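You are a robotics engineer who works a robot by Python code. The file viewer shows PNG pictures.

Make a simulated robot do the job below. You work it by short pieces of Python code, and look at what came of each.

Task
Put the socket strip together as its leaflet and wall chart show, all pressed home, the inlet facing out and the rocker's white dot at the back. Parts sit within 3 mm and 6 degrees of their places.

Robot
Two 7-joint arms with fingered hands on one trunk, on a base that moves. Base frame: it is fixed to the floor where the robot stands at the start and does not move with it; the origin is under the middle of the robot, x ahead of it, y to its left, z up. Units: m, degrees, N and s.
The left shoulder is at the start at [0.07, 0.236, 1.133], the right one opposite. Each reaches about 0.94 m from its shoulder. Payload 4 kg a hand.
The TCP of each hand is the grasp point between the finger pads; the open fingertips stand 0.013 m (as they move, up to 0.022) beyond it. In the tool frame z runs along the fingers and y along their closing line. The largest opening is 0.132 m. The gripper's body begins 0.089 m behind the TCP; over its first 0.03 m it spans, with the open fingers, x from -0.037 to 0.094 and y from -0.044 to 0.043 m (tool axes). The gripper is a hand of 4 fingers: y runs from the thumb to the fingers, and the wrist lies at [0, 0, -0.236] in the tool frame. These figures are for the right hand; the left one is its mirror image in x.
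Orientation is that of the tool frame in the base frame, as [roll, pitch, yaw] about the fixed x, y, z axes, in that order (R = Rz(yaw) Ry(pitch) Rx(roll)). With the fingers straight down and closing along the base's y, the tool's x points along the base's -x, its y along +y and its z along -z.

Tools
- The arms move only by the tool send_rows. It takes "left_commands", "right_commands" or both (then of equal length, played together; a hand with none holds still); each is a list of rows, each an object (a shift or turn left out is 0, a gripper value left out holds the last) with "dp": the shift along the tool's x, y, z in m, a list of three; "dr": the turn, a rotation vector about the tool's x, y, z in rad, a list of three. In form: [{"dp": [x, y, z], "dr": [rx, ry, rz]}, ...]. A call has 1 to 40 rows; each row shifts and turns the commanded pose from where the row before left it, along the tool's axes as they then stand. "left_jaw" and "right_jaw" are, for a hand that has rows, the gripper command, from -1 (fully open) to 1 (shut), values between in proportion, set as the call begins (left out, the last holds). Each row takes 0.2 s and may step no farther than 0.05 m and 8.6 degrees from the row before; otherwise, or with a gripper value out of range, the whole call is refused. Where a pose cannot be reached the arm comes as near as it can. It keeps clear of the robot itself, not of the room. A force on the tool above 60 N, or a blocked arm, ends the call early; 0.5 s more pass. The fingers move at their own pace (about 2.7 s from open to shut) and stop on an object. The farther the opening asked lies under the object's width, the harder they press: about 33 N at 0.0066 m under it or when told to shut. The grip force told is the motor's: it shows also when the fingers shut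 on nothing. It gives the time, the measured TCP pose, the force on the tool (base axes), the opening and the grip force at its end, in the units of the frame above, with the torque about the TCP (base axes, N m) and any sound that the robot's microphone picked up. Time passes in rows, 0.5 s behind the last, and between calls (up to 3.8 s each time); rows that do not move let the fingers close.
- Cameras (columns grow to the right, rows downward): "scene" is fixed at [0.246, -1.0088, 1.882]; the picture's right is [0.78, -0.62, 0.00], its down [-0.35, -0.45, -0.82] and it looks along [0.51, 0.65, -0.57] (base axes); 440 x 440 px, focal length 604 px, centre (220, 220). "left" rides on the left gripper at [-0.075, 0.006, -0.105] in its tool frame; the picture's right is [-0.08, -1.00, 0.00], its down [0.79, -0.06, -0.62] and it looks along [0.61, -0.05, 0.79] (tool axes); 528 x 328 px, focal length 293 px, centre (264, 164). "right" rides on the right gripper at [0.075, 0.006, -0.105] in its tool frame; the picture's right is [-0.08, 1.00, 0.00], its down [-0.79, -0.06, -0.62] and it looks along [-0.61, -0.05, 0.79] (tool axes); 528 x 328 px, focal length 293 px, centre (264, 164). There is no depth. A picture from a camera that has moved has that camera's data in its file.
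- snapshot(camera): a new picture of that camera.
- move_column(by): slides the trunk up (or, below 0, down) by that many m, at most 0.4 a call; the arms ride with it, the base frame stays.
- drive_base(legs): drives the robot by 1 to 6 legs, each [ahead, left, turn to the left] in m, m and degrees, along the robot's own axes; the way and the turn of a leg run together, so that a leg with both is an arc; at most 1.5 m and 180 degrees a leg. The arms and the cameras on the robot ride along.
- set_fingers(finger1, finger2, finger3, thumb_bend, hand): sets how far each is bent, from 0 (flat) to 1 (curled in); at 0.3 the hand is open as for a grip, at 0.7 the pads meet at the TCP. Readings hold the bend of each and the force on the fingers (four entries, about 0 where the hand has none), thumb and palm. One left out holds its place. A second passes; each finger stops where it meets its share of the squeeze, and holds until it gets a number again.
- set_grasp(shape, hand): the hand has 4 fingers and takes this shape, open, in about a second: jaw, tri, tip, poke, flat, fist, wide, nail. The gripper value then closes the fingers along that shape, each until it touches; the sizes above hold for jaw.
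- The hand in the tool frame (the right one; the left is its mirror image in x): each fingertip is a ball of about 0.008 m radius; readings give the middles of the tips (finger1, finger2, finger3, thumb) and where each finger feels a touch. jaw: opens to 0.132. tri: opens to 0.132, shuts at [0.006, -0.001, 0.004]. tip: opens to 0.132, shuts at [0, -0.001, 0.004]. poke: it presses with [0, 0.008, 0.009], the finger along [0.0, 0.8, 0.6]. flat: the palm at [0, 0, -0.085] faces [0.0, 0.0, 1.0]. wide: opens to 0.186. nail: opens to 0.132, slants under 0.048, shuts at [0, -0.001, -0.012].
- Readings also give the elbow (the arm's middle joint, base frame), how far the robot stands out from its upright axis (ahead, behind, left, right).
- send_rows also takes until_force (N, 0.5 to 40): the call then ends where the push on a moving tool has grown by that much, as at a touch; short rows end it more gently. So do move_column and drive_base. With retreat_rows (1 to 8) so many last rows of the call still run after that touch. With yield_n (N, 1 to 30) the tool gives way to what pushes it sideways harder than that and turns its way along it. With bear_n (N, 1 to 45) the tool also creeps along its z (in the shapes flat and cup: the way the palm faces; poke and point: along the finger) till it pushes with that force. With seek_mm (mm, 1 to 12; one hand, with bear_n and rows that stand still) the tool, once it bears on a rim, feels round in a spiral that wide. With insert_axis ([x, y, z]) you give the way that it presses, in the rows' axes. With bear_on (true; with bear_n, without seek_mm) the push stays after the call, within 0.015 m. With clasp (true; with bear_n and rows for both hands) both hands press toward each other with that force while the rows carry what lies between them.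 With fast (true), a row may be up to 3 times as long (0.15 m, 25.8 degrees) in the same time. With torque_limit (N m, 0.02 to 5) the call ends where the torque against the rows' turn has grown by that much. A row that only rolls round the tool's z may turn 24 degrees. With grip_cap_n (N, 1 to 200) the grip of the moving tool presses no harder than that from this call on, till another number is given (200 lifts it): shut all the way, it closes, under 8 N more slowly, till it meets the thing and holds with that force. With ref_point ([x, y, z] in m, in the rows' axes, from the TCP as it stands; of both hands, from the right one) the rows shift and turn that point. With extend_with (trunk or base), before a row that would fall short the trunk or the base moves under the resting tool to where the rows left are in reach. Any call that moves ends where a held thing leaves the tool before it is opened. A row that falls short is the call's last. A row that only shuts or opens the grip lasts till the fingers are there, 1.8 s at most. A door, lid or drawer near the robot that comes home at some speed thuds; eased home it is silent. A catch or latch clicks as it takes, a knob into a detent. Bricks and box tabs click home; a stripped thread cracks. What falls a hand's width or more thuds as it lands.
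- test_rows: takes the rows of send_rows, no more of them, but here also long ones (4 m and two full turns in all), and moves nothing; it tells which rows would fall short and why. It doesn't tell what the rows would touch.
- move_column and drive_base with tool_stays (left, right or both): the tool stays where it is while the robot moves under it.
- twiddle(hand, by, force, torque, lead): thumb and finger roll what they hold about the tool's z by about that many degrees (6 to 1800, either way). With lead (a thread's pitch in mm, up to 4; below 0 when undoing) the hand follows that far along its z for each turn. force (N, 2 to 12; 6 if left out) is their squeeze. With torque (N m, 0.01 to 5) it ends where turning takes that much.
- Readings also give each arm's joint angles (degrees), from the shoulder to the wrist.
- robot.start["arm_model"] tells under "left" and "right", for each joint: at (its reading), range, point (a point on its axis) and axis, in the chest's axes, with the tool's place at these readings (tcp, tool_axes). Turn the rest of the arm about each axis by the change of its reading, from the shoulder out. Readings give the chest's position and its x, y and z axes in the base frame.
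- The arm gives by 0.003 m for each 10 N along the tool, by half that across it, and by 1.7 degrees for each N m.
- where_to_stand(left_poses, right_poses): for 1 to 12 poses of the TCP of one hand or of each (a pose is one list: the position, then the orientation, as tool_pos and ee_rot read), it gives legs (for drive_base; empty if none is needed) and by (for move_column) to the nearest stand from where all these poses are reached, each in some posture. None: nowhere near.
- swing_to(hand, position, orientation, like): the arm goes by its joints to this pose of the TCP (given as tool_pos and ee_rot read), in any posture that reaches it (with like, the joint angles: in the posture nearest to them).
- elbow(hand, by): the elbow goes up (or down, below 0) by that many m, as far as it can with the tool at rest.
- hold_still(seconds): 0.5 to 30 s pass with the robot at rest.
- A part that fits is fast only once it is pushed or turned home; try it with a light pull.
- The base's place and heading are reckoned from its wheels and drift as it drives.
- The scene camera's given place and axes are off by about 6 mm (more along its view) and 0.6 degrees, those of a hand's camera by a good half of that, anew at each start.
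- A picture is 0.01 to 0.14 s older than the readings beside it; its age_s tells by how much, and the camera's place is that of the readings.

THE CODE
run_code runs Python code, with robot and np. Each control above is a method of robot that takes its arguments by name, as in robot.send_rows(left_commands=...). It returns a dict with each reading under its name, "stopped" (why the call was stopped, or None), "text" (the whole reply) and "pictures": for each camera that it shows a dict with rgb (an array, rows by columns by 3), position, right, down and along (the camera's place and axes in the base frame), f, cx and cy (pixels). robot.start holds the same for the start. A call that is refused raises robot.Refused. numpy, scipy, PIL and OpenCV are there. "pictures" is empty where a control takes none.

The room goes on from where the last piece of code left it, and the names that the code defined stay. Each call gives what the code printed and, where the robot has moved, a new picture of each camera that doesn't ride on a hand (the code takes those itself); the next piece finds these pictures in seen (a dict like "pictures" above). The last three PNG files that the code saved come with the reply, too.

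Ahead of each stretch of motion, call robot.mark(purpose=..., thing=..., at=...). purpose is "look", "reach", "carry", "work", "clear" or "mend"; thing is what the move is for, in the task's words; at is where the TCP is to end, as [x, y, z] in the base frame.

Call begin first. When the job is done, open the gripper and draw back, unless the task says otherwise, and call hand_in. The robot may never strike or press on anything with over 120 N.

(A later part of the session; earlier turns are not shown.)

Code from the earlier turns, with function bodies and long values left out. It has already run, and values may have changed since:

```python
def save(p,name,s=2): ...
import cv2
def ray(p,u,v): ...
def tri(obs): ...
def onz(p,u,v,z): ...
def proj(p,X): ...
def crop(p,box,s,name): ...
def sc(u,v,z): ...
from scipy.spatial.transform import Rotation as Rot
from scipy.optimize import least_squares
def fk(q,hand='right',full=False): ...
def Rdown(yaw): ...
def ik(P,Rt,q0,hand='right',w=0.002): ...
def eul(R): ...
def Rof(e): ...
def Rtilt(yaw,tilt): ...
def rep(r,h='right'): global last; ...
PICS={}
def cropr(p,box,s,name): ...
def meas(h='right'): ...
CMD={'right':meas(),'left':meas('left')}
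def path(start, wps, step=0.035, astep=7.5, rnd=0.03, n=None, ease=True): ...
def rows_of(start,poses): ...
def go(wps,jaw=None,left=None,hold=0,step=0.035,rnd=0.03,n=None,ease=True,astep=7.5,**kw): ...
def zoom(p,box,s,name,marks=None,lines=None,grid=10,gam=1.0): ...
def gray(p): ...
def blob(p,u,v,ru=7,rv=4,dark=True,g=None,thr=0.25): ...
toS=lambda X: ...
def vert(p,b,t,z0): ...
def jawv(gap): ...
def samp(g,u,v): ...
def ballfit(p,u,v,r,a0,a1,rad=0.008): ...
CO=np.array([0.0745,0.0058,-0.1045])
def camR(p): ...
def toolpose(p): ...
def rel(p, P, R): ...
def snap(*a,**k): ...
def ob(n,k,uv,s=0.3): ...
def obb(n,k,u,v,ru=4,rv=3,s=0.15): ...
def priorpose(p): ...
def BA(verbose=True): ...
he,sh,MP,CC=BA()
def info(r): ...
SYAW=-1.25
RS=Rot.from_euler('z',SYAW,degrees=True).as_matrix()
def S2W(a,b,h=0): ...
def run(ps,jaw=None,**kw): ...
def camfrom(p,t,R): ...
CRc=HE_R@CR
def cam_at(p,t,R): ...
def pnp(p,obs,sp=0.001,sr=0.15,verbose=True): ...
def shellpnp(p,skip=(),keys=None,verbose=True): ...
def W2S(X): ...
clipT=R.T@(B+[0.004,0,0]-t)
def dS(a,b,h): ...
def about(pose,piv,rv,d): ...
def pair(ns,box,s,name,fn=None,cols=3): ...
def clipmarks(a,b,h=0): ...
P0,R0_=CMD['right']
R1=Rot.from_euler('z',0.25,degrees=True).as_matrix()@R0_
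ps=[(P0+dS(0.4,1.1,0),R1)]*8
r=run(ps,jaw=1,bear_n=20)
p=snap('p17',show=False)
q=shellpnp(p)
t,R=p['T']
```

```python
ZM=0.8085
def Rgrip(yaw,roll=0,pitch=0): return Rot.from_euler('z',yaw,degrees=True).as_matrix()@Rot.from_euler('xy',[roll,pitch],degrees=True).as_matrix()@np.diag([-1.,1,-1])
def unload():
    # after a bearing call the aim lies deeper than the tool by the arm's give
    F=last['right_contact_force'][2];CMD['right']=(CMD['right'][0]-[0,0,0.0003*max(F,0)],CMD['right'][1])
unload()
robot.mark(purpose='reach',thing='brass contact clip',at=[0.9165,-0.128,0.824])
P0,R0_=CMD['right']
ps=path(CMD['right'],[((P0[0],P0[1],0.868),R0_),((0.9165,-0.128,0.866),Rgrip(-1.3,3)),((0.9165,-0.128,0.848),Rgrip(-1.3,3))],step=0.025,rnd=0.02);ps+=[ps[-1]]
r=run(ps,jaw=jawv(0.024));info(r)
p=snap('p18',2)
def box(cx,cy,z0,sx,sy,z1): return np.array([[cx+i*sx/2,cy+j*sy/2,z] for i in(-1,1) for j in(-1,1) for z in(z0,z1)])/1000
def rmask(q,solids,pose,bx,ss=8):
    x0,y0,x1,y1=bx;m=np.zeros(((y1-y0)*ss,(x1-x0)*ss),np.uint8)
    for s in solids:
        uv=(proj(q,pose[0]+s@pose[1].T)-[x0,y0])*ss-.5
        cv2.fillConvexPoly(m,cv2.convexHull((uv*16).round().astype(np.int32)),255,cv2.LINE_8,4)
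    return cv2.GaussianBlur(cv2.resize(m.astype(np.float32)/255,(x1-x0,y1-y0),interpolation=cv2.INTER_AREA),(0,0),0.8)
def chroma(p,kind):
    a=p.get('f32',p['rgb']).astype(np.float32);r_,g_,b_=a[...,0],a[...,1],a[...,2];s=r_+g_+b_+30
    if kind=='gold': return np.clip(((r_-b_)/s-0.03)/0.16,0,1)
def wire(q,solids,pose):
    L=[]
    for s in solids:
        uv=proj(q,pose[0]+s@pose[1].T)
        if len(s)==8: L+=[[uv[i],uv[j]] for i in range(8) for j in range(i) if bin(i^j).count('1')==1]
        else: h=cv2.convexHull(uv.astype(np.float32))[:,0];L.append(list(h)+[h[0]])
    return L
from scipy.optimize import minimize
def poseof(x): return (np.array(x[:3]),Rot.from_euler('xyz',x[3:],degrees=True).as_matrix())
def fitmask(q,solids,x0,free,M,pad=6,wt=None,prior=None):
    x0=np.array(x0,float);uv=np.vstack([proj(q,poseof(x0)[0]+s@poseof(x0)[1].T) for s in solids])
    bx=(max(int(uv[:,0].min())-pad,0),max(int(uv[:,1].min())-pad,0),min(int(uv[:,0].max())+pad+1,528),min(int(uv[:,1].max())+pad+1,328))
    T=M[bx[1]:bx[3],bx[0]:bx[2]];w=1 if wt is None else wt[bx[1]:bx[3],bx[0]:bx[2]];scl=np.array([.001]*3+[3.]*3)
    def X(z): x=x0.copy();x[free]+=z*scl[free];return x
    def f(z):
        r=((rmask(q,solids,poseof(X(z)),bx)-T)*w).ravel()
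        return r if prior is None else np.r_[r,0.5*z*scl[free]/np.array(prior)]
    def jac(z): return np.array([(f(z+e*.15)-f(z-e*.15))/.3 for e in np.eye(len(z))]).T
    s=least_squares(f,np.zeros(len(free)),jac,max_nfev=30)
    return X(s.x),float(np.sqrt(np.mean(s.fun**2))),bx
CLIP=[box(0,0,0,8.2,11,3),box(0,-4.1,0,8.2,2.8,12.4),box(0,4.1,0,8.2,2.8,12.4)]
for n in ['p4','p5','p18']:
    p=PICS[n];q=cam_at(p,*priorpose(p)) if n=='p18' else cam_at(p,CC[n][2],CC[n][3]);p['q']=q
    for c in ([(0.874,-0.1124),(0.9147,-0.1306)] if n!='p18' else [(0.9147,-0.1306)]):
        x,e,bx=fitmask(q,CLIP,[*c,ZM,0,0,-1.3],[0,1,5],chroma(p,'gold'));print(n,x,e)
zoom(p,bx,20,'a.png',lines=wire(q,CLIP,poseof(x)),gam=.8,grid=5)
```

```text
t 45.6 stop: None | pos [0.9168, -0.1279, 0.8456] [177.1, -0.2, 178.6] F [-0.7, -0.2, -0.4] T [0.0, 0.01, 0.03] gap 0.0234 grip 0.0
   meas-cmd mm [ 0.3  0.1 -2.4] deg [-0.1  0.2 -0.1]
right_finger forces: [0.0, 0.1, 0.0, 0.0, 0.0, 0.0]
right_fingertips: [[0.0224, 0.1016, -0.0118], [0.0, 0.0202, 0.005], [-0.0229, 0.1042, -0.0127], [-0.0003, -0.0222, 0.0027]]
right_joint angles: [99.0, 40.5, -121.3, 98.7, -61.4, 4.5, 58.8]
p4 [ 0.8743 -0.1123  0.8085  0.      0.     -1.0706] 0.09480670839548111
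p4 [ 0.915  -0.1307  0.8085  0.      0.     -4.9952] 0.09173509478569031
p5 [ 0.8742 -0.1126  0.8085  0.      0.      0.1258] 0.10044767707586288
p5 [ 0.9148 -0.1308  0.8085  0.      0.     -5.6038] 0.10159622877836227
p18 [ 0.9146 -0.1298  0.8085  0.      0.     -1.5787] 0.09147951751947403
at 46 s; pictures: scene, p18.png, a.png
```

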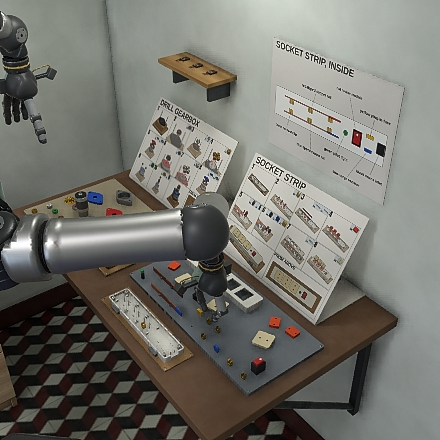

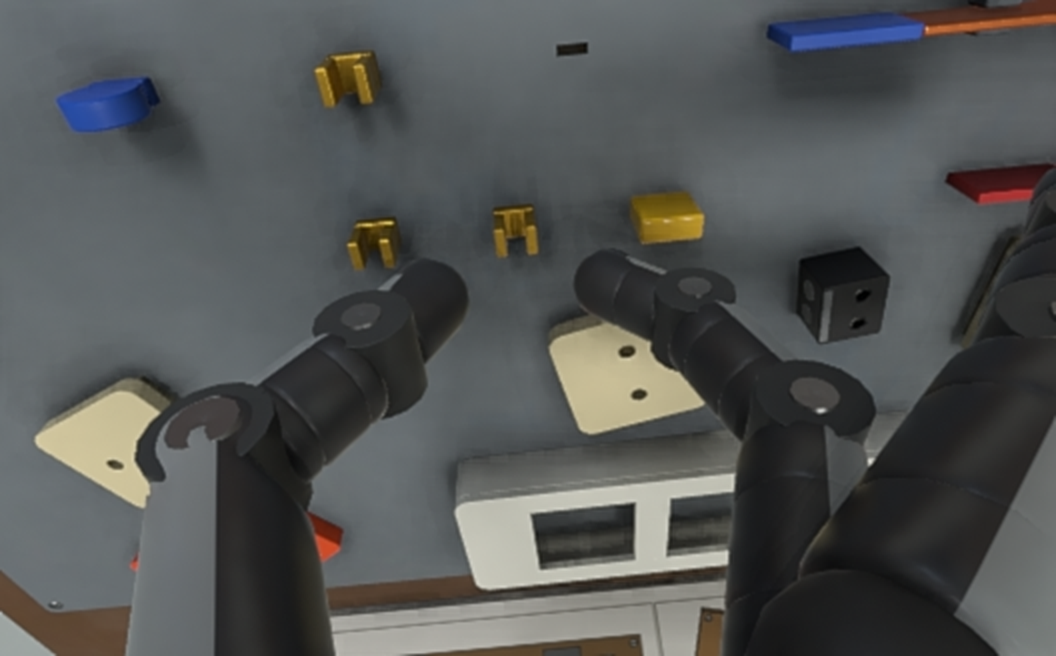

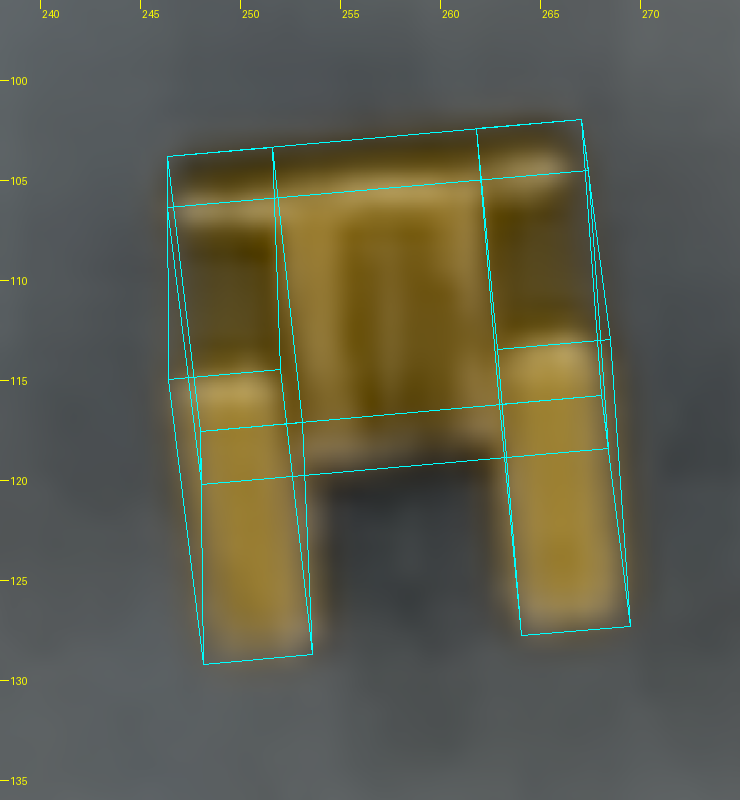

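```python
def intool(u,v,x):
    d=CRc@np.array([(u-264)/292.6,(v-164)/292.6,1]);return (CO+d*(x-CO[0])/d[0])*1000
def inz(u,v,z):
    d=CRc@np.array([(u-264)/292.6,(v-164)/292.6,1]);return (CO+d*(z-CO[2])/d[2])*1000
for nm,l in {'gap25':[('fball',307,142,0),('fDIP',350,143.5,.0085),('fDIPedge',370.7,147,.0085),('fPIP',410.5,197.7,.010),('tball',213,150,0),('tDIP',180,158,.0105),('tDIPedge',204.3,153,.0105),('tPIP',101,210,.012)],'gap11':[('fball',284,144,0),('fDIP',325.5,143.5,.0085),('fPIP',385.5,194.5,.01),('tball',231,149.5,0),('tDIP',200.5,156.5,.0105),('tPIP',121.5,204,.012)]}.items():
    for k,u,v,x in l: print(nm,k,intool(u,v,x).round(1),intool(u,v,x-.0015).round(1))
p=PICS['p18'];q=p['q']
print('fuse top corners',[onz(q,u,v,0.8222) for u,v in [(319.3,108.8),(351.5,106.5),(351.8,119.5),(320.3,121.7)]])
x,e,bx=fitmask(q,CLIP,[0.914,-0.167,ZM,0,0,-1.3],[0,1,5],chroma(p,'gold'));print(x,e)
print('slot',onz(q,*blob(p,286,24.5,11,6),ZM))
zoom(p,(390,115,455,180),14,'a.png',gam=.6)
```

```text
gap25 fball [ 0.  19.3  5.9] [-1.5 19.6  8.2]
gap25 fDIP [ 8.5 34.1 -9.6] [ 7.  34.8 -7.5]
gap25 fDIPedge [  8.5  41.2 -12.8] [  7.   42.  -10.7]
gap25 fPIP [ 10.   44.4 -41.9] [  8.5  45.3 -40.5]
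gap25 tball [  0.  -23.4   4.4] [ -1.5 -24.    6.6]
gap25 tDIP [ 10.5 -31.5 -14.9] [  9.  -32.3 -12.8]
gap25 tDIPedge [ 10.5 -22.5 -12.6] [  9.  -23.1 -10.5]
gap25 tPIP [ 12.  -49.7 -41.9] [ 10.5 -51.  -40.4]
gap11 fball [0.  8.9 5.5] [-1.5  9.   7.8]
gap11 fDIP [ 8.5 24.8 -8.5] [ 7.  25.3 -6.4]
gap11 fPIP [ 10.   37.7 -40. ] [  8.5  38.4 -38.5]
gap11 tball [  0.  -15.1   3.9] [ -1.5 -15.5   6.1]
gap11 tDIP [ 10.5 -23.6 -14.8] [  9.  -24.3 -12.7]
gap11 tPIP [ 12.  -44.  -39.8] [ 10.5 -45.2 -38.2]
fuse top corners [array([ 0.9109, -0.0993,  0.8222]), array([ 0.9116, -0.0834,  0.8222]), array([ 0.919 , -0.0827,  0.8222]), array([ 0.9182, -0.0986,  0.8222])]
[ 0.9137 -0.1667  0.8085  0.      0.     -3.9759] 0.11344432830810547
slot [ 0.874  -0.112   0.8085]
at 46 s; pictures: a.png
```

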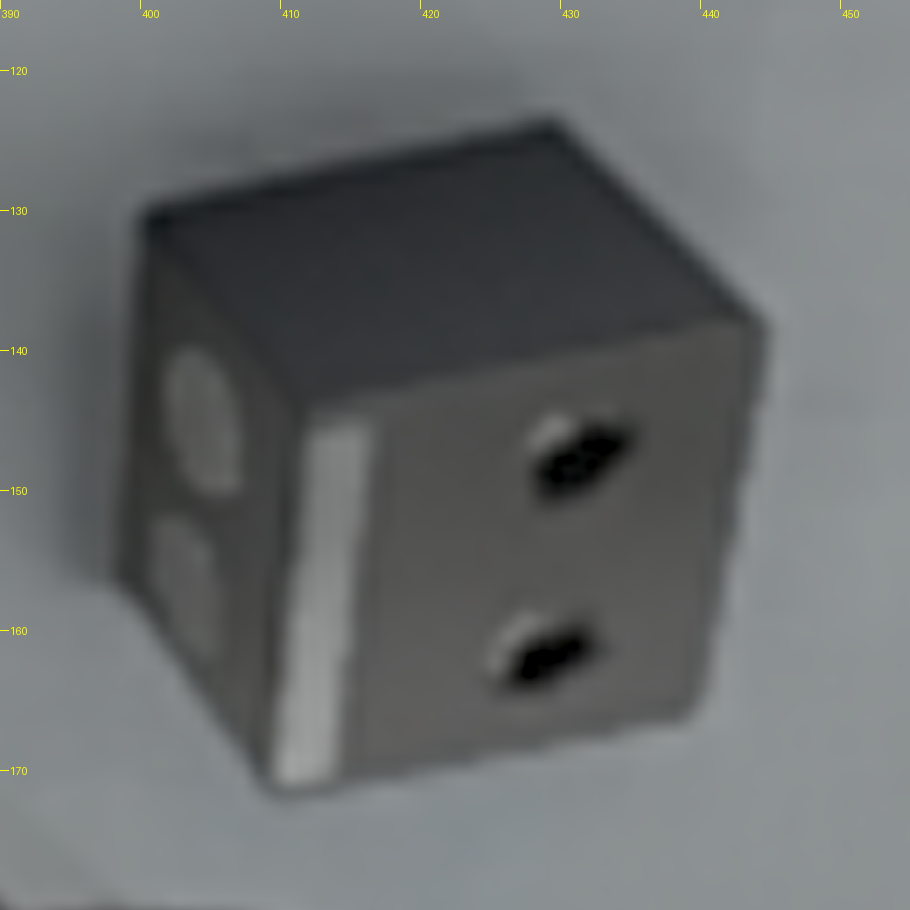

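```python
def Tof(p): return p['T'] if 'T' in p else priorpose(p)
def corr(p,P,R):
    t,tR=Tof(p);c=p['cmd'];return c[0]+(np.array(P)-t),R@tR.T@c[1]
p=PICS['p18']
T1=corr(p,[0.9164,-0.1293,0.842],Rgrip(-1.3,3))
ps=[T1,T1]+[(T1[0]-[0,0,h/1000],T1[1]) for h in (4,8,11,14,16,18,20)]
r=run(ps,jaw=jawv(0.016),until_force=2);info(r)
def stopfix(ps):
    # aim after a stop by force: on the line, at the tool's height
    CMD['right']=(np.array([ps[-1][0][0],ps[-1][0][1],meas()[0][2]]),ps[-1][1])
stopfix(ps)
p=snap('p19',show=False);print(priorpose(p)[0]);zoom(p,(190,105,350,195),9,'a.png',gam=.8)
```

```text
t 48.0 stop: stopped in row 9 (right hand): the force on the tool changed by as much as was asked; the commanded pose now lies on the row's line, as far along as the tool got | pos [0.915, -0.1302, 0.8256] [177.1, -0.1, 178.6] F [-0.1, 0.9, -0.4] T [0.02, 0.01, 0.01] gap 0.0155 grip 0.0
   meas-cmd mm [-1.7 -1.   1.9] deg [-0.23  0.24 -0.1 ]
right_finger forces: [0.0, 0.1, 0.0, 0.1, 0.2, 0.1]
right_fingertips: [[0.0233, 0.0997, -0.0108], [0.0, 0.0162, 0.005], [-0.0236, 0.1028, -0.0137], [0.0, -0.017, 0.0033]]
right_joint angles: [96.5, 40.3, -121.7, 97.2, -59.7, 3.1, 57.7]
stopped in row 9 (right hand): the force on the tool changed by as much as was asked; the commanded pose now lies on the row's line, as far along as the tool got
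[ 0.9154 -0.1311  0.826 ]
at 48 s; pictures: scene, a.png
```

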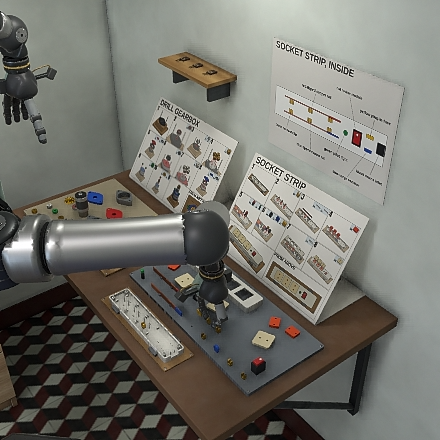

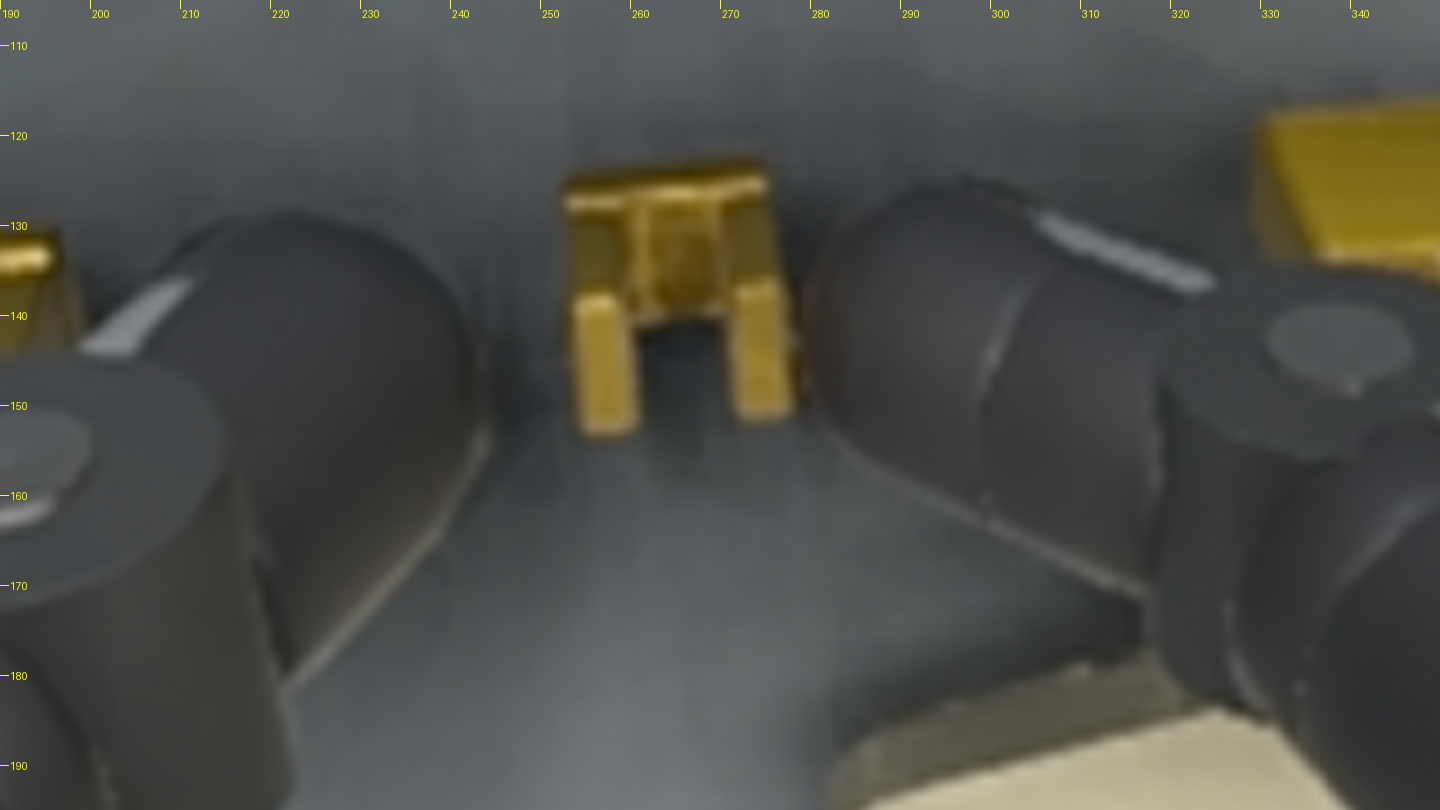

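```python
p=PICS['p19'];p['T']=priorpose(p);q=p['q']=cam_at(p,*p['T'])
x,e,bx=fitmask(q,CLIP,[0.9147,-0.1306,ZM,0,0,-1.3],[0,1,2,5],chroma(p,'gold'),prior=[.01,.01,.0005,5]);print(x,e,'tool-clip mm',(p['T'][0]-x[:3])*1000)
print(PICS['p18']['tp'],toolpose(PICS['p18'])[0],p['tp'],toolpose(p)[0])
d=np.array([x[0]+0.0018-p['T'][0][0],x[1]+0.0015-p['T'][0][1],0]);print(d)
P0,R0_=CMD['right']
ps=[(P0+d,R0_)]*4
r=run(ps,jaw=jawv(0.005),bear_n=1.5);info(r);print(r['right_bend']);stopfix(ps);unload()
p=snap('p20',show=False);print(priorpose(p)[0]);zoom(p,(190,105,350,195),9,'a.png',gam=.8)
```

```text
[ 0.9147 -0.13    0.8092  0.      0.     -1.3597] 0.13062319177910534 tool-clip mm [ 0.7371 -1.117  16.8044]
[ 0.9168 -0.1279  0.8456] [ 0.9155 -0.1284  0.8469] [ 0.915  -0.1302  0.8256] [ 0.9158 -0.132   0.8265]
[0.0011 0.0026 0.    ]
t 49.3 stop: None | pos [0.9163, -0.1279, 0.8241] [177.0, 0.0, 178.6] F [0.1, 1.1, 2.1] T [0.14, -0.05, 0.01] gap 0.0089 grip 19.3
   meas-cmd mm [-1.5 -1.4 -1.5] deg [-0.13  0.14 -0.1 ]
right_mean force: [0.05, -0.12, 0.18]
right_finger forces: [0.0, 17.8, 1.5, 0.0, 18.0, 0.1]
right_fingertips: [[0.0234, 0.0888, -0.0015], [0.0, 0.0099, 0.004], [-0.0229, 0.0901, -0.0036], [0.0002, -0.0123, 0.0028]]
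right_touch: [-, [0.0, 0.0041, 0.0044], [-0.0226, 0.0894, 0.0034], [0.0002, -0.0045, 0.0028]]
right_joint angles: [96.2, 40.0, -121.5, 96.8, -59.6, 3.1, 57.7]
[0.14, 0.69, 0.14, 0.67]
[ 0.9166 -0.1285  0.8251]
at 49 s; pictures: scene, a.png
```

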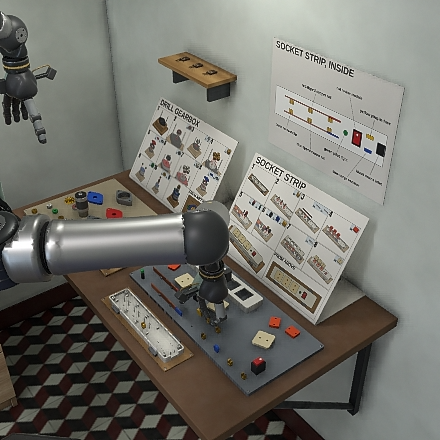

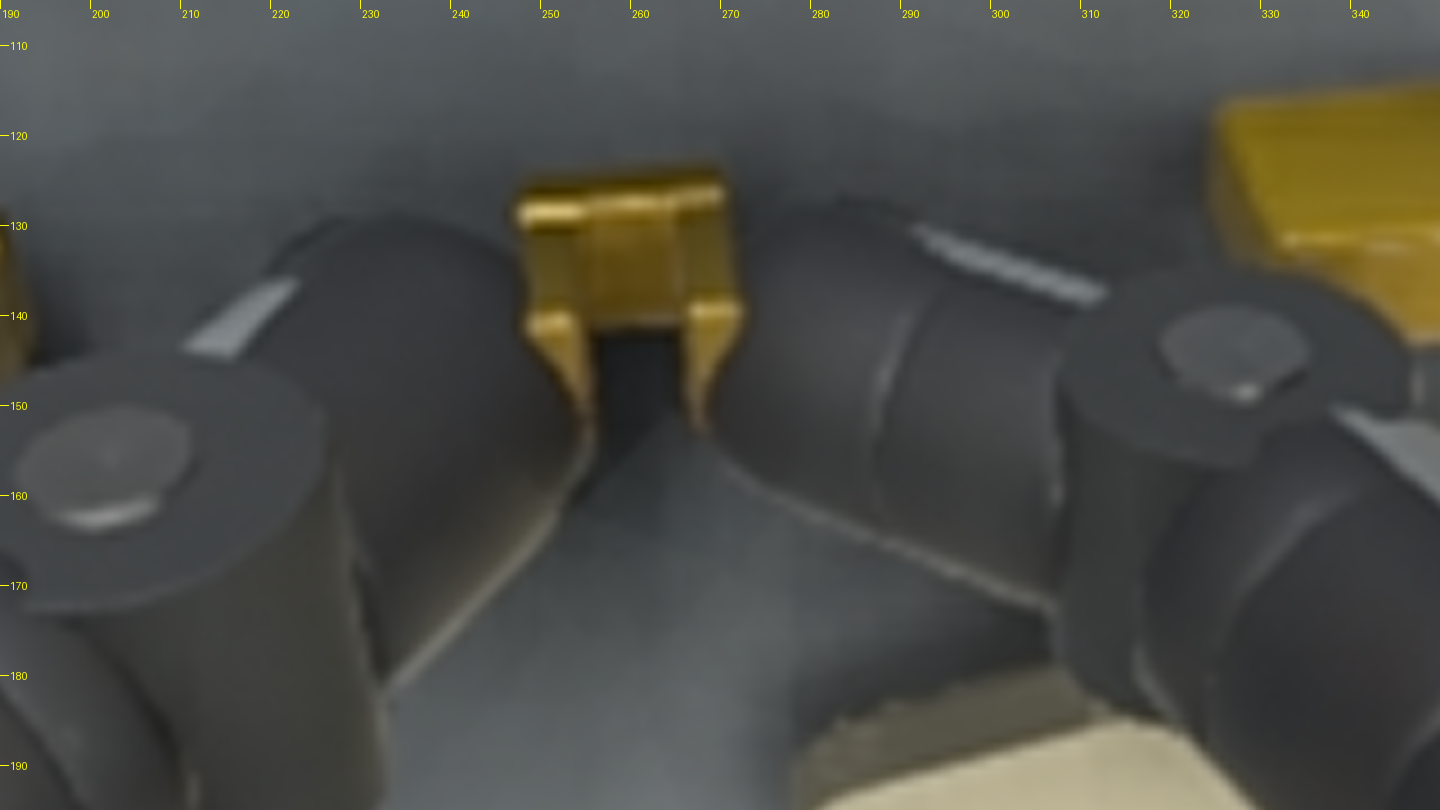

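```python
def ballw(cs):
    yy,xx=np.mgrid[0:328,0:528];w=np.ones((328,528),np.float32)
    for u,v,r_ in cs: w[(xx+.5-u)**2+(yy+.5-v)**2<r_*r_]=0
    return w
WCL=ballw([(232.5,150,23),(232.5,158,24),(284,145,18.5),(284,151,18.5)])
def xof(P,R): return np.r_[P,Rot.from_matrix(R).as_euler('xyz',degrees=True)]
def held_on_mat(p,solids,x0,M,wt,name='b.png',s=18,prior=[.01,.01,.0003,6,3,3]):
    p['T']=Tof(p);q=p['q']=cam_at(p,*p['T'])
    x,e,bx=fitmask(q,solids,x0,[0,1,2,3,4,5],M,wt=wt,prior=prior);t,R=p['T'];P,Rp=poseof(x)
    H=(R.T@(P-t),R.T@Rp);print('part',x,round(e,3),'in tool',H[0]*1000)
    zoom(p,bx,s,name,lines=wire(q,solids,(P,Rp)),gam=.8,grid=5);return H
p=PICS['p20'];H=held_on_mat(p,CLIP,[0.9147,-0.1300,ZM+0.0002,0,0,-1.3],chroma(p,'gold'),WCL)
def toolfor(H,P,Rp): R=Rp@H[1].T;return (np.array(P)-R@H[0],R)
def carry(H,a,b,h,Rt,lift=0.042,step=0.028):
    P0,R0_=CMD['right'];Pt=S2W(a,b,h)-Rt@H[0]
    ps=[(P0+[0,0,0.003],R0_),(P0+[0,0,0.009],R0_)]
    ps+=path(ps[-1],[(P0+[0,0,lift],R0_),((Pt[0],Pt[1],max(Pt[2]+0.008,P0[2]+lift-0.004)),Rt),(Pt,Rt)],step=step,rnd=0.02);ps+=[ps[-1]]*2
    r=run(ps);info(r);return r
robot.mark(purpose='carry',thing='brass contact clip',at=list(S2W(11.3,-48,16)))
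carry(H,9.5,-50,27,Rgrip(SYAW,3))
def held_check(p,solids,H,M,wt,tip=(0,0,-0.004),name='a.png',s=10,prior=[.001,.001,.0003,4,3,3],box_=(200,95,330,185),marks=None,fit=True):
    q=shellpnp(p);t,R=p['T'];x0=xof(t+R@H[0],R@H[1])
    if fit: x,e,bx=fitmask(q,solids,x0,[0,1,2,3,4,5],M,wt=wt,prior=prior)
    else: x,e=x0,0
    P,Rp=poseof(x);print('rigid',W2S(x0[:3]).round(2),(x0[3:]-[0,0,SYAW]).round(1),'| fit',W2S(P).round(2),(x[3:]-[0,0,SYAW]).round(1),round(e,3),'| tip',W2S(P+Rp@np.array(tip)).round(2),'| tool',W2S(t).round(2))
    zoom(p,box_,s,name,lines=wire(q,solids,(P,Rp)),gam=.8,marks=marks(q) if marks else None);return (R.T@(P-t),R.T@Rp),W2S(P+Rp@np.array(tip)),x[3:]-[0,0,SYAW]
p=snap('p21',show=False);H2,tip,ang=held_check(p,CLIP,H,chroma(p,'gold'),WCL)
```

```text
part [ 0.9157 -0.1303  0.8087 -5.6799 -0.7803 -5.6043] 0.062 in tool [ 0.8785 -2.7281 16.2632]
t 52.1 stop: None | pos [0.7965, -0.0427, 0.8531] [177.1, 0.0, 178.8] F [0.7, 0.4, 0.2] T [0.01, -0.01, -0.01] gap 0.0086 grip 17.2
   meas-cmd mm [-1.9 -2.2  0.9] deg [-0.1   0.    0.05]
right_mean force: [-0.05, 0.3, -0.28]
right_finger forces: [0.0, 15.3, 0.1, 0.1, 15.2, 0.0]
right_fingertips: [[0.0231, 0.0783, 0.0034], [0.0, 0.0099, 0.004], [-0.0231, 0.0775, 0.0039], [0.0002, -0.0123, 0.0028]]
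right_touch: [-, [-0.0002, 0.0051, 0.0039], -, [-0.0001, -0.005, 0.0031]]
right_joint angles: [97.0, 37.0, -117.3, 122.2, -64.4, -7.0, 83.8]
pnp n 12 rms px 0.15 corr mm [-0.19  0.14 -0.86] deg [-0.03  0.02 -0.09] tool [ 0.7968 -0.0427  0.8531]
  used ['varA', 'varB', 'rkF', 'rkB', 'fuA', 'fuB', 'plF', 'plB', 's3B', 's2F', 's2B', 's1F']
rigid [  7.94 -52.2   27.92] [-5.8 -0.8 -4.4] | fit [  7.34 -51.81  27.76] [-4.6  8.3  0.5] 0.206 | tip [  6.77 -52.13  23.81] | tool [  8.82 -50.29  44.3 ]
at 52 s; pictures: scene, b.png, a.png
```

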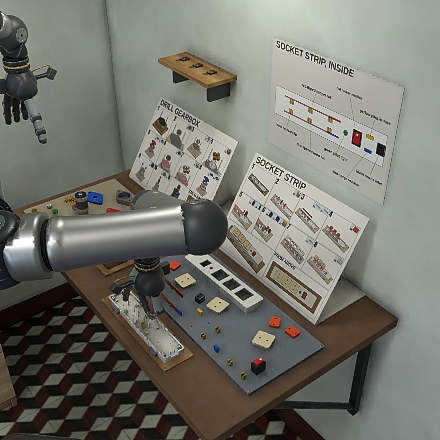

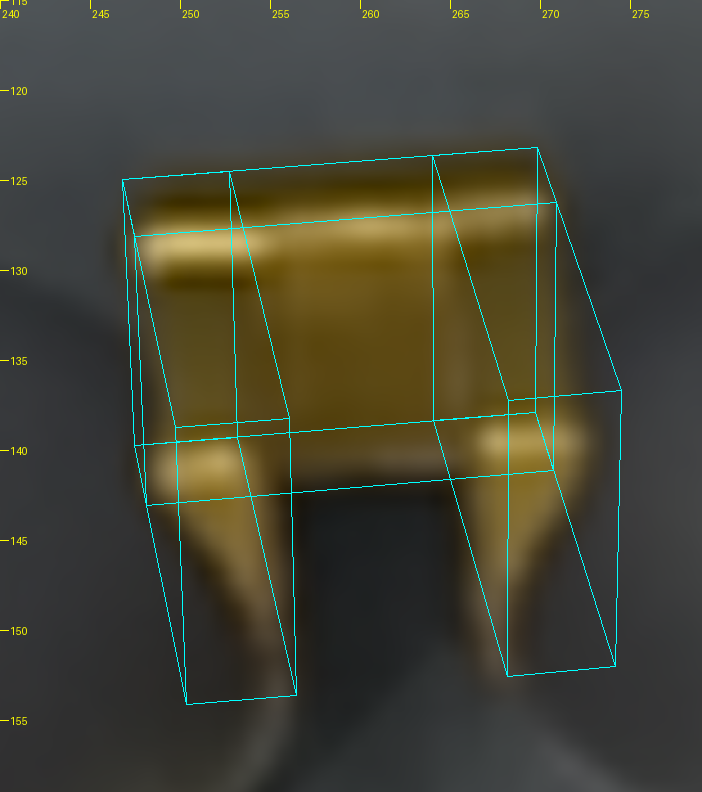

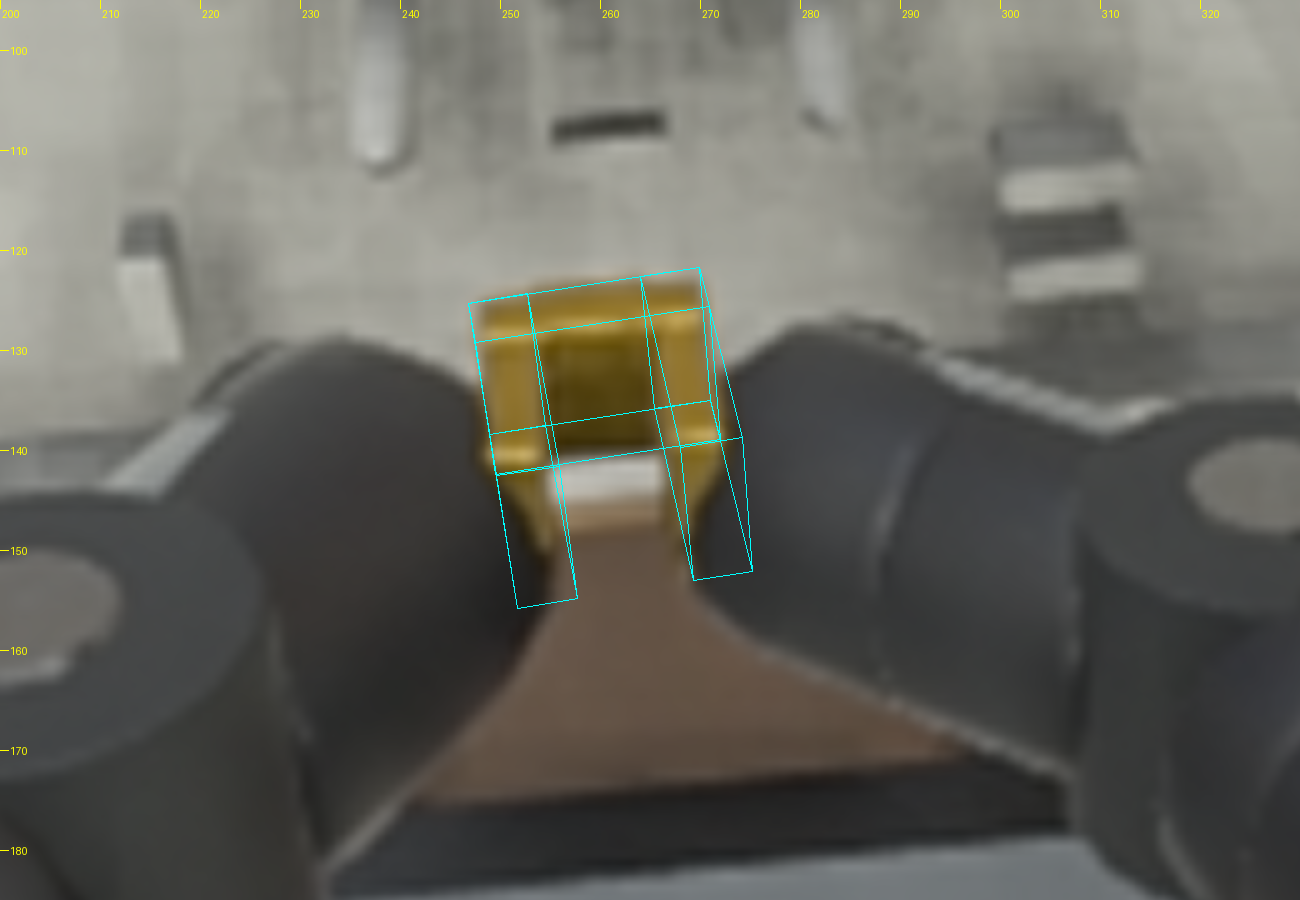

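```python
r=rep(robot.set_fingers(finger1=0,finger3=0,hand='right'));info(r)
p=snap('p22',show=False);q=shellpnp(p)
KP=np.array([[-4.05,0,0.35],[-3.9,0,12.1]])/1000
q19=PICS['p19']['q'];print('check',proj(q19,np.array([0.9147,-0.13,0.8092])+KP@RS.T))
pair(['p21','p22'],(240,115,280,160),20,'a.png')
```

```text
t 53.0 stop: None | pos [0.7966, -0.0426, 0.8534] [177.1, 0.0, 178.8] F [-0.1, -0.2, -0.7] T [0.0, -0.01, 0.0] gap 0.104 grip 15.4
right_mean force: [-0.04, -0.1, 0.06]
right_finger forces: [0.0, 15.3, 0.1, 0.1, 15.4, 0.0]
right_fingertips: [[0.023, 0.1043, -0.0138], [0.0, 0.0099, 0.004], [-0.0234, 0.1034, -0.0124], [0.0002, -0.0123, 0.0028]]
right_touch: [-, [-0.0003, 0.0059, 0.0038], -, [0.0, -0.0051, 0.0033]]
right_joint angles: [97.0, 37.1, -117.3, 122.2, -64.4, -7.0, 83.7]
pnp n 12 rms px 0.15 corr mm [-0.37  0.02 -0.82] deg [-0.03  0.01 -0.1 ] tool [ 0.7967 -0.0427  0.8534]
  used ['varA', 'varB', 'rkF', 'rkB', 'fuA', 'fuB', 'plF', 'plB', 's3B', 's2F', 's2B', 's1F']
check [[264.0368 123.8889]
 [265.3907 137.4798]]
at 53 s; pictures: scene, a.png
```

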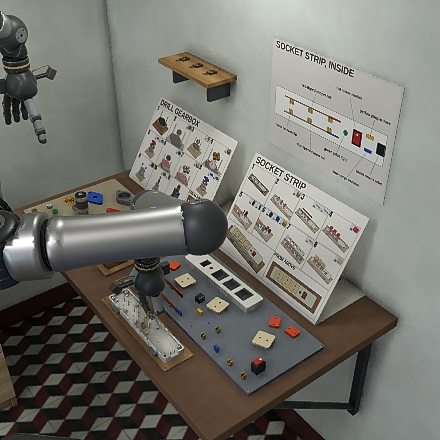

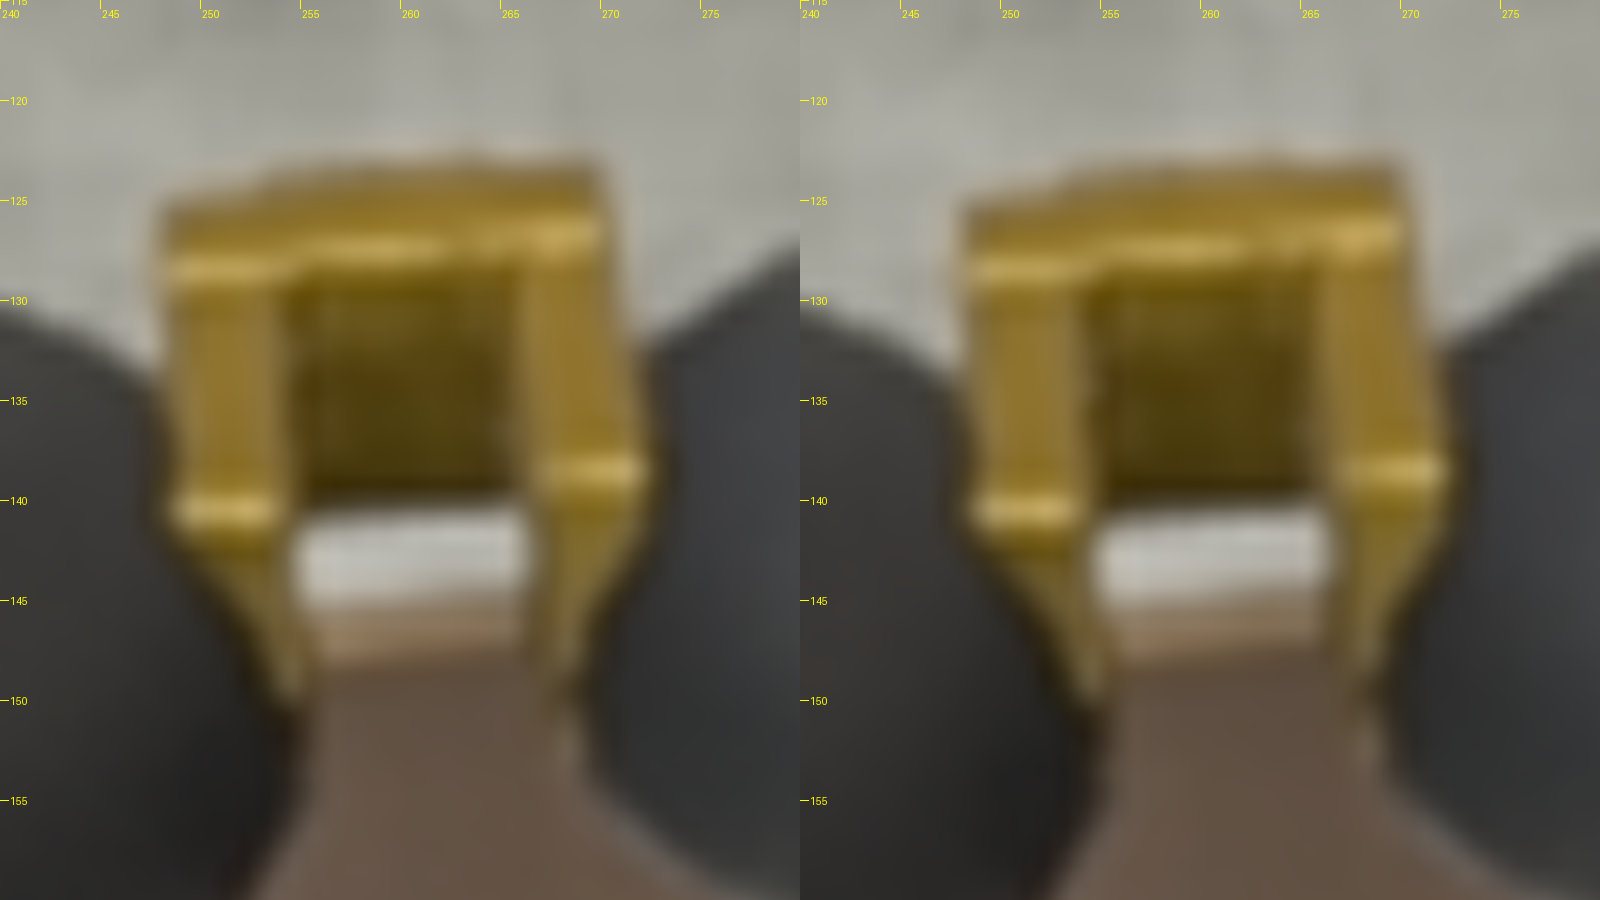

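```python
KP=np.array([[-4.05,0,0.15],[-3.9,0,12.35]])/1000
def heldfit(p,K,U,Hz,yaw=None,free=(0,1,3,4),x0=None,sig=0.25):
    # part pose from key points; its origin lies Hz under the TCP
    t,R=p['T'];q=p['q'];x=np.r_[t[0],t[1],t[2]-Hz,0,0,SYAW if yaw is None else yaw] if x0 is None else np.array(x0,float);free=list(free)
    def f(z):
        y=x.copy();y[free]=z;P,Rp=poseof(y);return np.r_[((proj(q,P+K@Rp.T)-np.array(U))/sig).ravel(),(y[3:5]-x[3:5])/4]
    s=least_squares(f,x[free],x_scale=np.array([.001]*3+[1]*3)[free]);x[free]=s.x;P,Rp=poseof(x)
    print('held: shell',W2S(P).round(2),'ang',(x[3:]-[0,0,SYAW]).round(1),'res',(s.fun[:-2]*sig).round(1),'tool',W2S(t).round(2))
    return (R.T@(P-t),R.T@Rp)
def where(p,H,pt):
    t,R=p['T'];return W2S(t+R@(H[0]+H[1]@np.array(pt)))
p=PICS['p22'];H=heldfit(p,KP,[(259.05,124.0),(260.3,139.45)],0.0161)
TIP=np.array([0,0,-0.0048]);tip=where(p,H,TIP);print(tip)
d=np.array([9.5,-50,2.0])-tip;P0,R0_=CMD['right']
ps=[(P0+dS(d[0],d[1],d[2]*k),R0_) for k in (0.1,.33,.56,.78,.93,1,1)]
r=run(ps,until_force=5);info(r)
p=snap('p23',show=False);q=shellpnp(p);print('tip',where(p,H,TIP),'tool',W2S(p['T'][0]))
zoom(p,(220,105,300,165),14,'a.png',gam=.8,grid=5,marks=[proj(q,S2W(9.5,-50)),*proj(q,p['T'][0]+(H[0]+KP@H[1].T)@p['T'][1].T)])
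```

```text
held: shell [  7.42 -51.57  28.48] ang [-0.2  2.8  0. ] res [ 0.  0. -0. -0.] tool [  8.74 -50.29  44.58]
[  7.1873 -51.5905  23.6894]
t 54.9 stop: None | pos [0.799, -0.0414, 0.8323] [177.1, 0.0, 178.8] F [0.1, -1.2, 1.3] T [-0.05, 0.03, -0.04] gap 0.1039 grip 15.1
   meas-cmd mm [-1.8 -2.4  1.8] deg [-0.1   0.    0.05]
right_finger forces: [0.1, 15.6, 0.1, 0.0, 16.4, 0.0]
right_fingertips: [[0.023, 0.1043, -0.0138], [0.0, 0.0099, 0.004], [-0.0234, 0.1034, -0.0124], [0.0002, -0.0123, 0.0028]]
right_touch: [-, [0.0002, 0.0048, 0.0051], -, [0.0002, -0.0053, 0.0034]]
right_joint angles: [94.3, 36.2, -118.2, 119.7, -62.9, -9.0, 81.9]
pnp n 11 rms px 0.11 corr mm [ 0.13 -1.58 -0.16] deg [ 0.01  0.02 -0.06] tool [ 0.7995 -0.0424  0.8321]
  used ['varA', 'varB', 'rkF', 'rkB', 'fuA', 'fuB', 'plF', 'plB', 's2F', 's2B', 's1F']
tip [  9.9331 -51.2512   2.4261] tool [ 11.4983 -49.9686  23.3203]
at 55 s; pictures: scene, a.png
```

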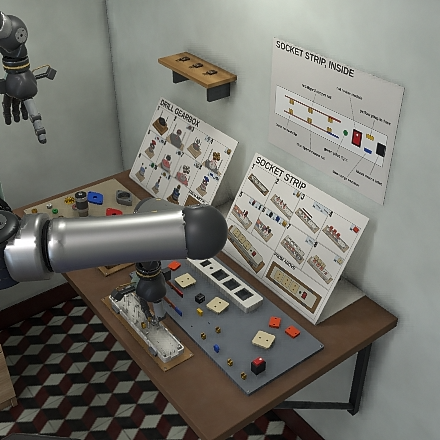

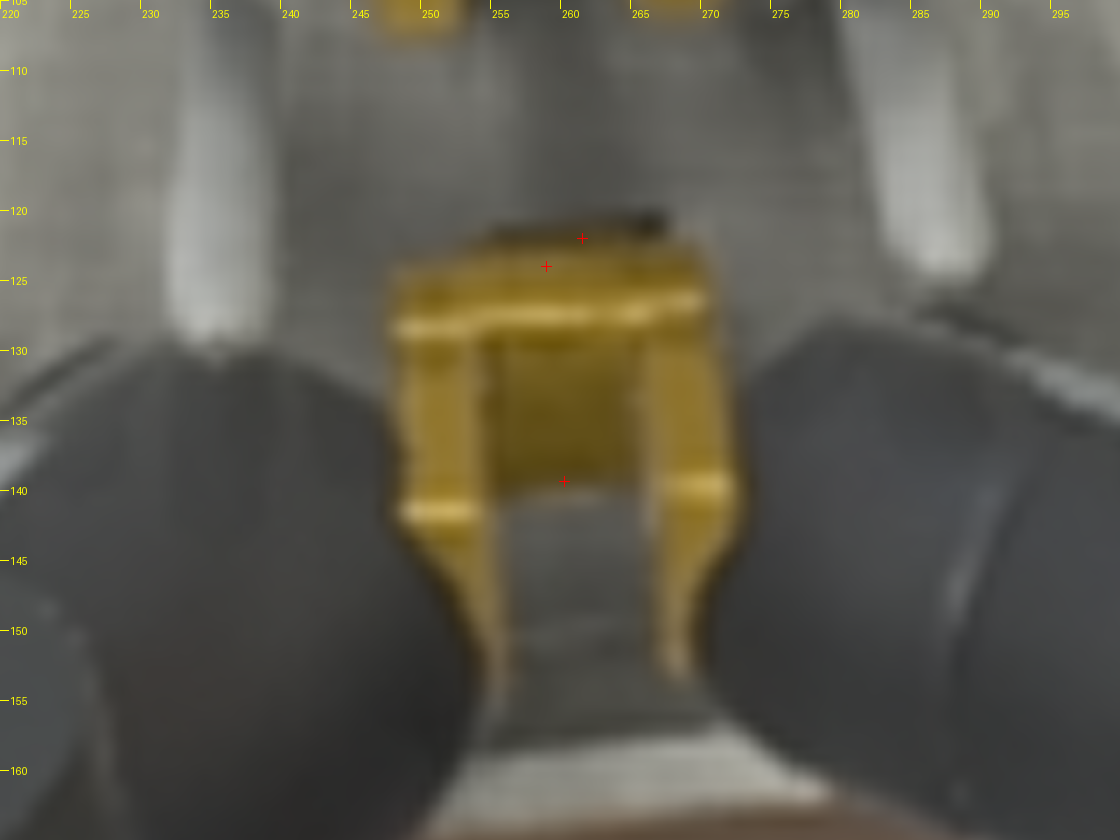

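```python
robot.mark(purpose='work',thing='brass contact clip',at=list(S2W(11.3,-48.7,17)))
P0,R0_=CMD['right']
ps=[(P0+dS(-0.2,1.25,-h),R0_) for h in (0,0.5,1.7,3,4.3,5.6,7,8.3,9.6)]
r=run(ps,until_force=6);info(r);stopfix(ps)
p=snap('p24',show=False);q=shellpnp(p);print('tip',where(p,H,TIP),'tool',W2S(p['T'][0]))
zoom(p,(220,105,300,165),14,'a.png',gam=.8,grid=5,marks=clipmarks(9.5,-50)(q))
```

```text
t 56.9 stop: stopped in row 8 (right hand): the force on the tool changed by as much as was asked; the commanded pose now lies on the row's line, as far along as the tool got | pos [0.8001, -0.0399, 0.8299] [177.3, -0.2, 178.6] F [0.3, -0.7, 2.0] T [0.0, -0.01, -0.03] gap 0.1034 grip 16.4
   meas-cmd mm [-0.5 -2.2  9. ] deg [-0.3   0.21 -0.15]
right_finger forces: [0.1, 15.9, 0.1, 0.1, 17.1, 0.0]
right_fingertips: [[0.023, 0.1043, -0.0138], [0.0007, 0.0104, 0.0046], [-0.0234, 0.1034, -0.0124], [0.0012, -0.011, 0.0022]]
right_touch: [-, [-0.0002, 0.0064, 0.0039], -, [-0.0003, -0.0046, 0.0032]]
right_joint angles: [93.9, 35.9, -118.1, 119.2, -62.8, -9.2, 81.8]
stopped in row 8 (right hand): the force on the tool changed by as much as was asked; the commanded pose now lies on the row's line, as far along as the tool got
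pnp n 11 rms px 0.08 corr mm [ 0.33 -0.55 -0.59] deg [ 0.01  0.06 -0.02] tool [ 0.8007 -0.0401  0.8293]
  used ['varA', 'varB', 'rkF', 'rkB', 'fuA', 'fuB', 'plF', 'plB', 's2F', 's2B', 's1F']
tip [ 11.0582 -48.9823  -0.3789] tool [ 12.6534 -47.6523  20.5101]
at 57 s; pictures: scene, a.png
```

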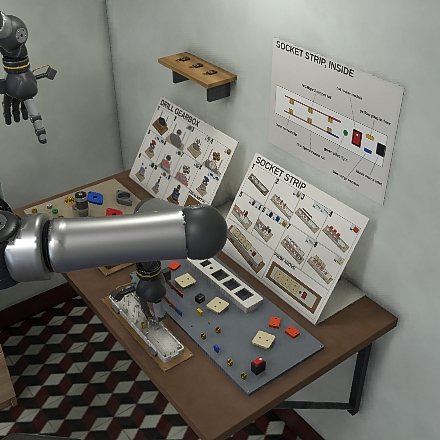

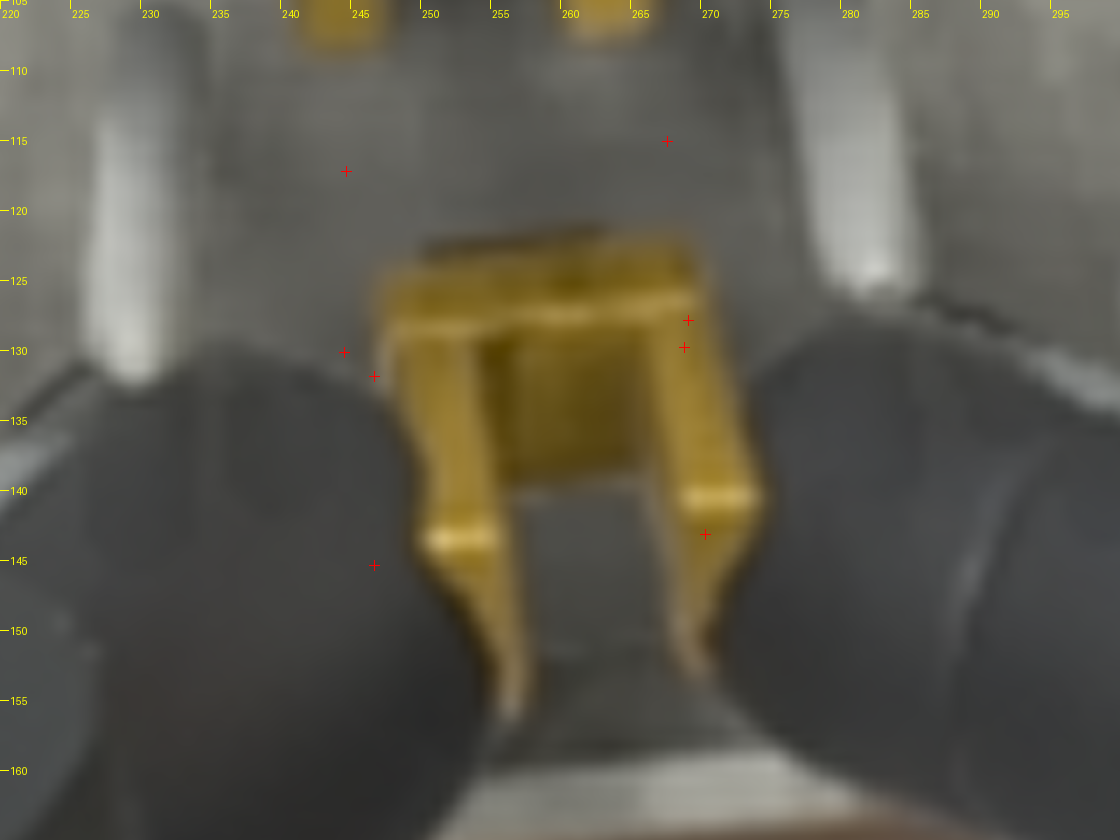

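```python
p=PICS['p24'];H=heldfit(p,KP,[(258.3,123.2),(262.1,141.9)],0.0156);print(where(p,H,TIP))
P0,R0_=CMD['right']
ps=[(P0+dS(-1.4*k,-0.8*k,0),R0_) for k in (.25,.5,.75,1,1,1)]
r=run(ps,bear_n=2.5);info(r);stopfix(ps);unload()
p=snap('p25',show=False);q=shellpnp(p);print('tip',where(p,H,TIP),'tool',W2S(p['T'][0]))
zoom(p,(220,105,300,165),14,'a.png',gam=.8,grid=5,marks=clipmarks(9.5,-50)(q))
```

```text
held: shell [ 10.17 -49.23   4.91] ang [-4.7 11.6  0. ] res [ 0.1  0.1 -0.1 -0.1] tool [ 12.65 -47.65  20.51]
[  9.2073 -49.6273   0.2243]
t 58.2 stop: None | pos [0.7977, -0.0406, 0.8297] [177.1, -0.2, 178.8] F [-0.2, 0.7, 1.7] T [0.0, -0.03, 0.0] gap 0.1033 grip 16.2
   meas-cmd mm [-1.5 -2.1 -0.2] deg [-0.1   0.2   0.05]
right_mean force: [0.87, 0.46, 2.32]
right_finger forces: [0.0, 16.4, 0.0, 0.0, 16.5, 0.0]
right_fingertips: [[0.023, 0.1043, -0.0138], [0.0007, 0.0104, 0.0046], [-0.0234, 0.1034, -0.0124], [0.0012, -0.011, 0.0022]]
right_touch: [-, [-0.0004, 0.0063, 0.0045], -, [-0.0003, -0.0046, 0.0036]]
right_joint angles: [93.8, 36.1, -118.1, 119.8, -62.9, -9.4, 82.0]
pnp n 11 rms px 0.12 corr mm [ 0.14 -0.68  0.04] deg [-0.01 -0.   -0.07] tool [ 0.7978 -0.0404  0.8298]
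  used ['varA', 'varB', 'rkF', 'rkB', 'fuA', 'fuB', 'plF', 'plB', 's2F', 's2B', 's1F']
tip [  6.3149 -49.9541   0.7472] tool [  9.7504 -48.0114  21.0378]
at 58 s; pictures: scene, a.png
```

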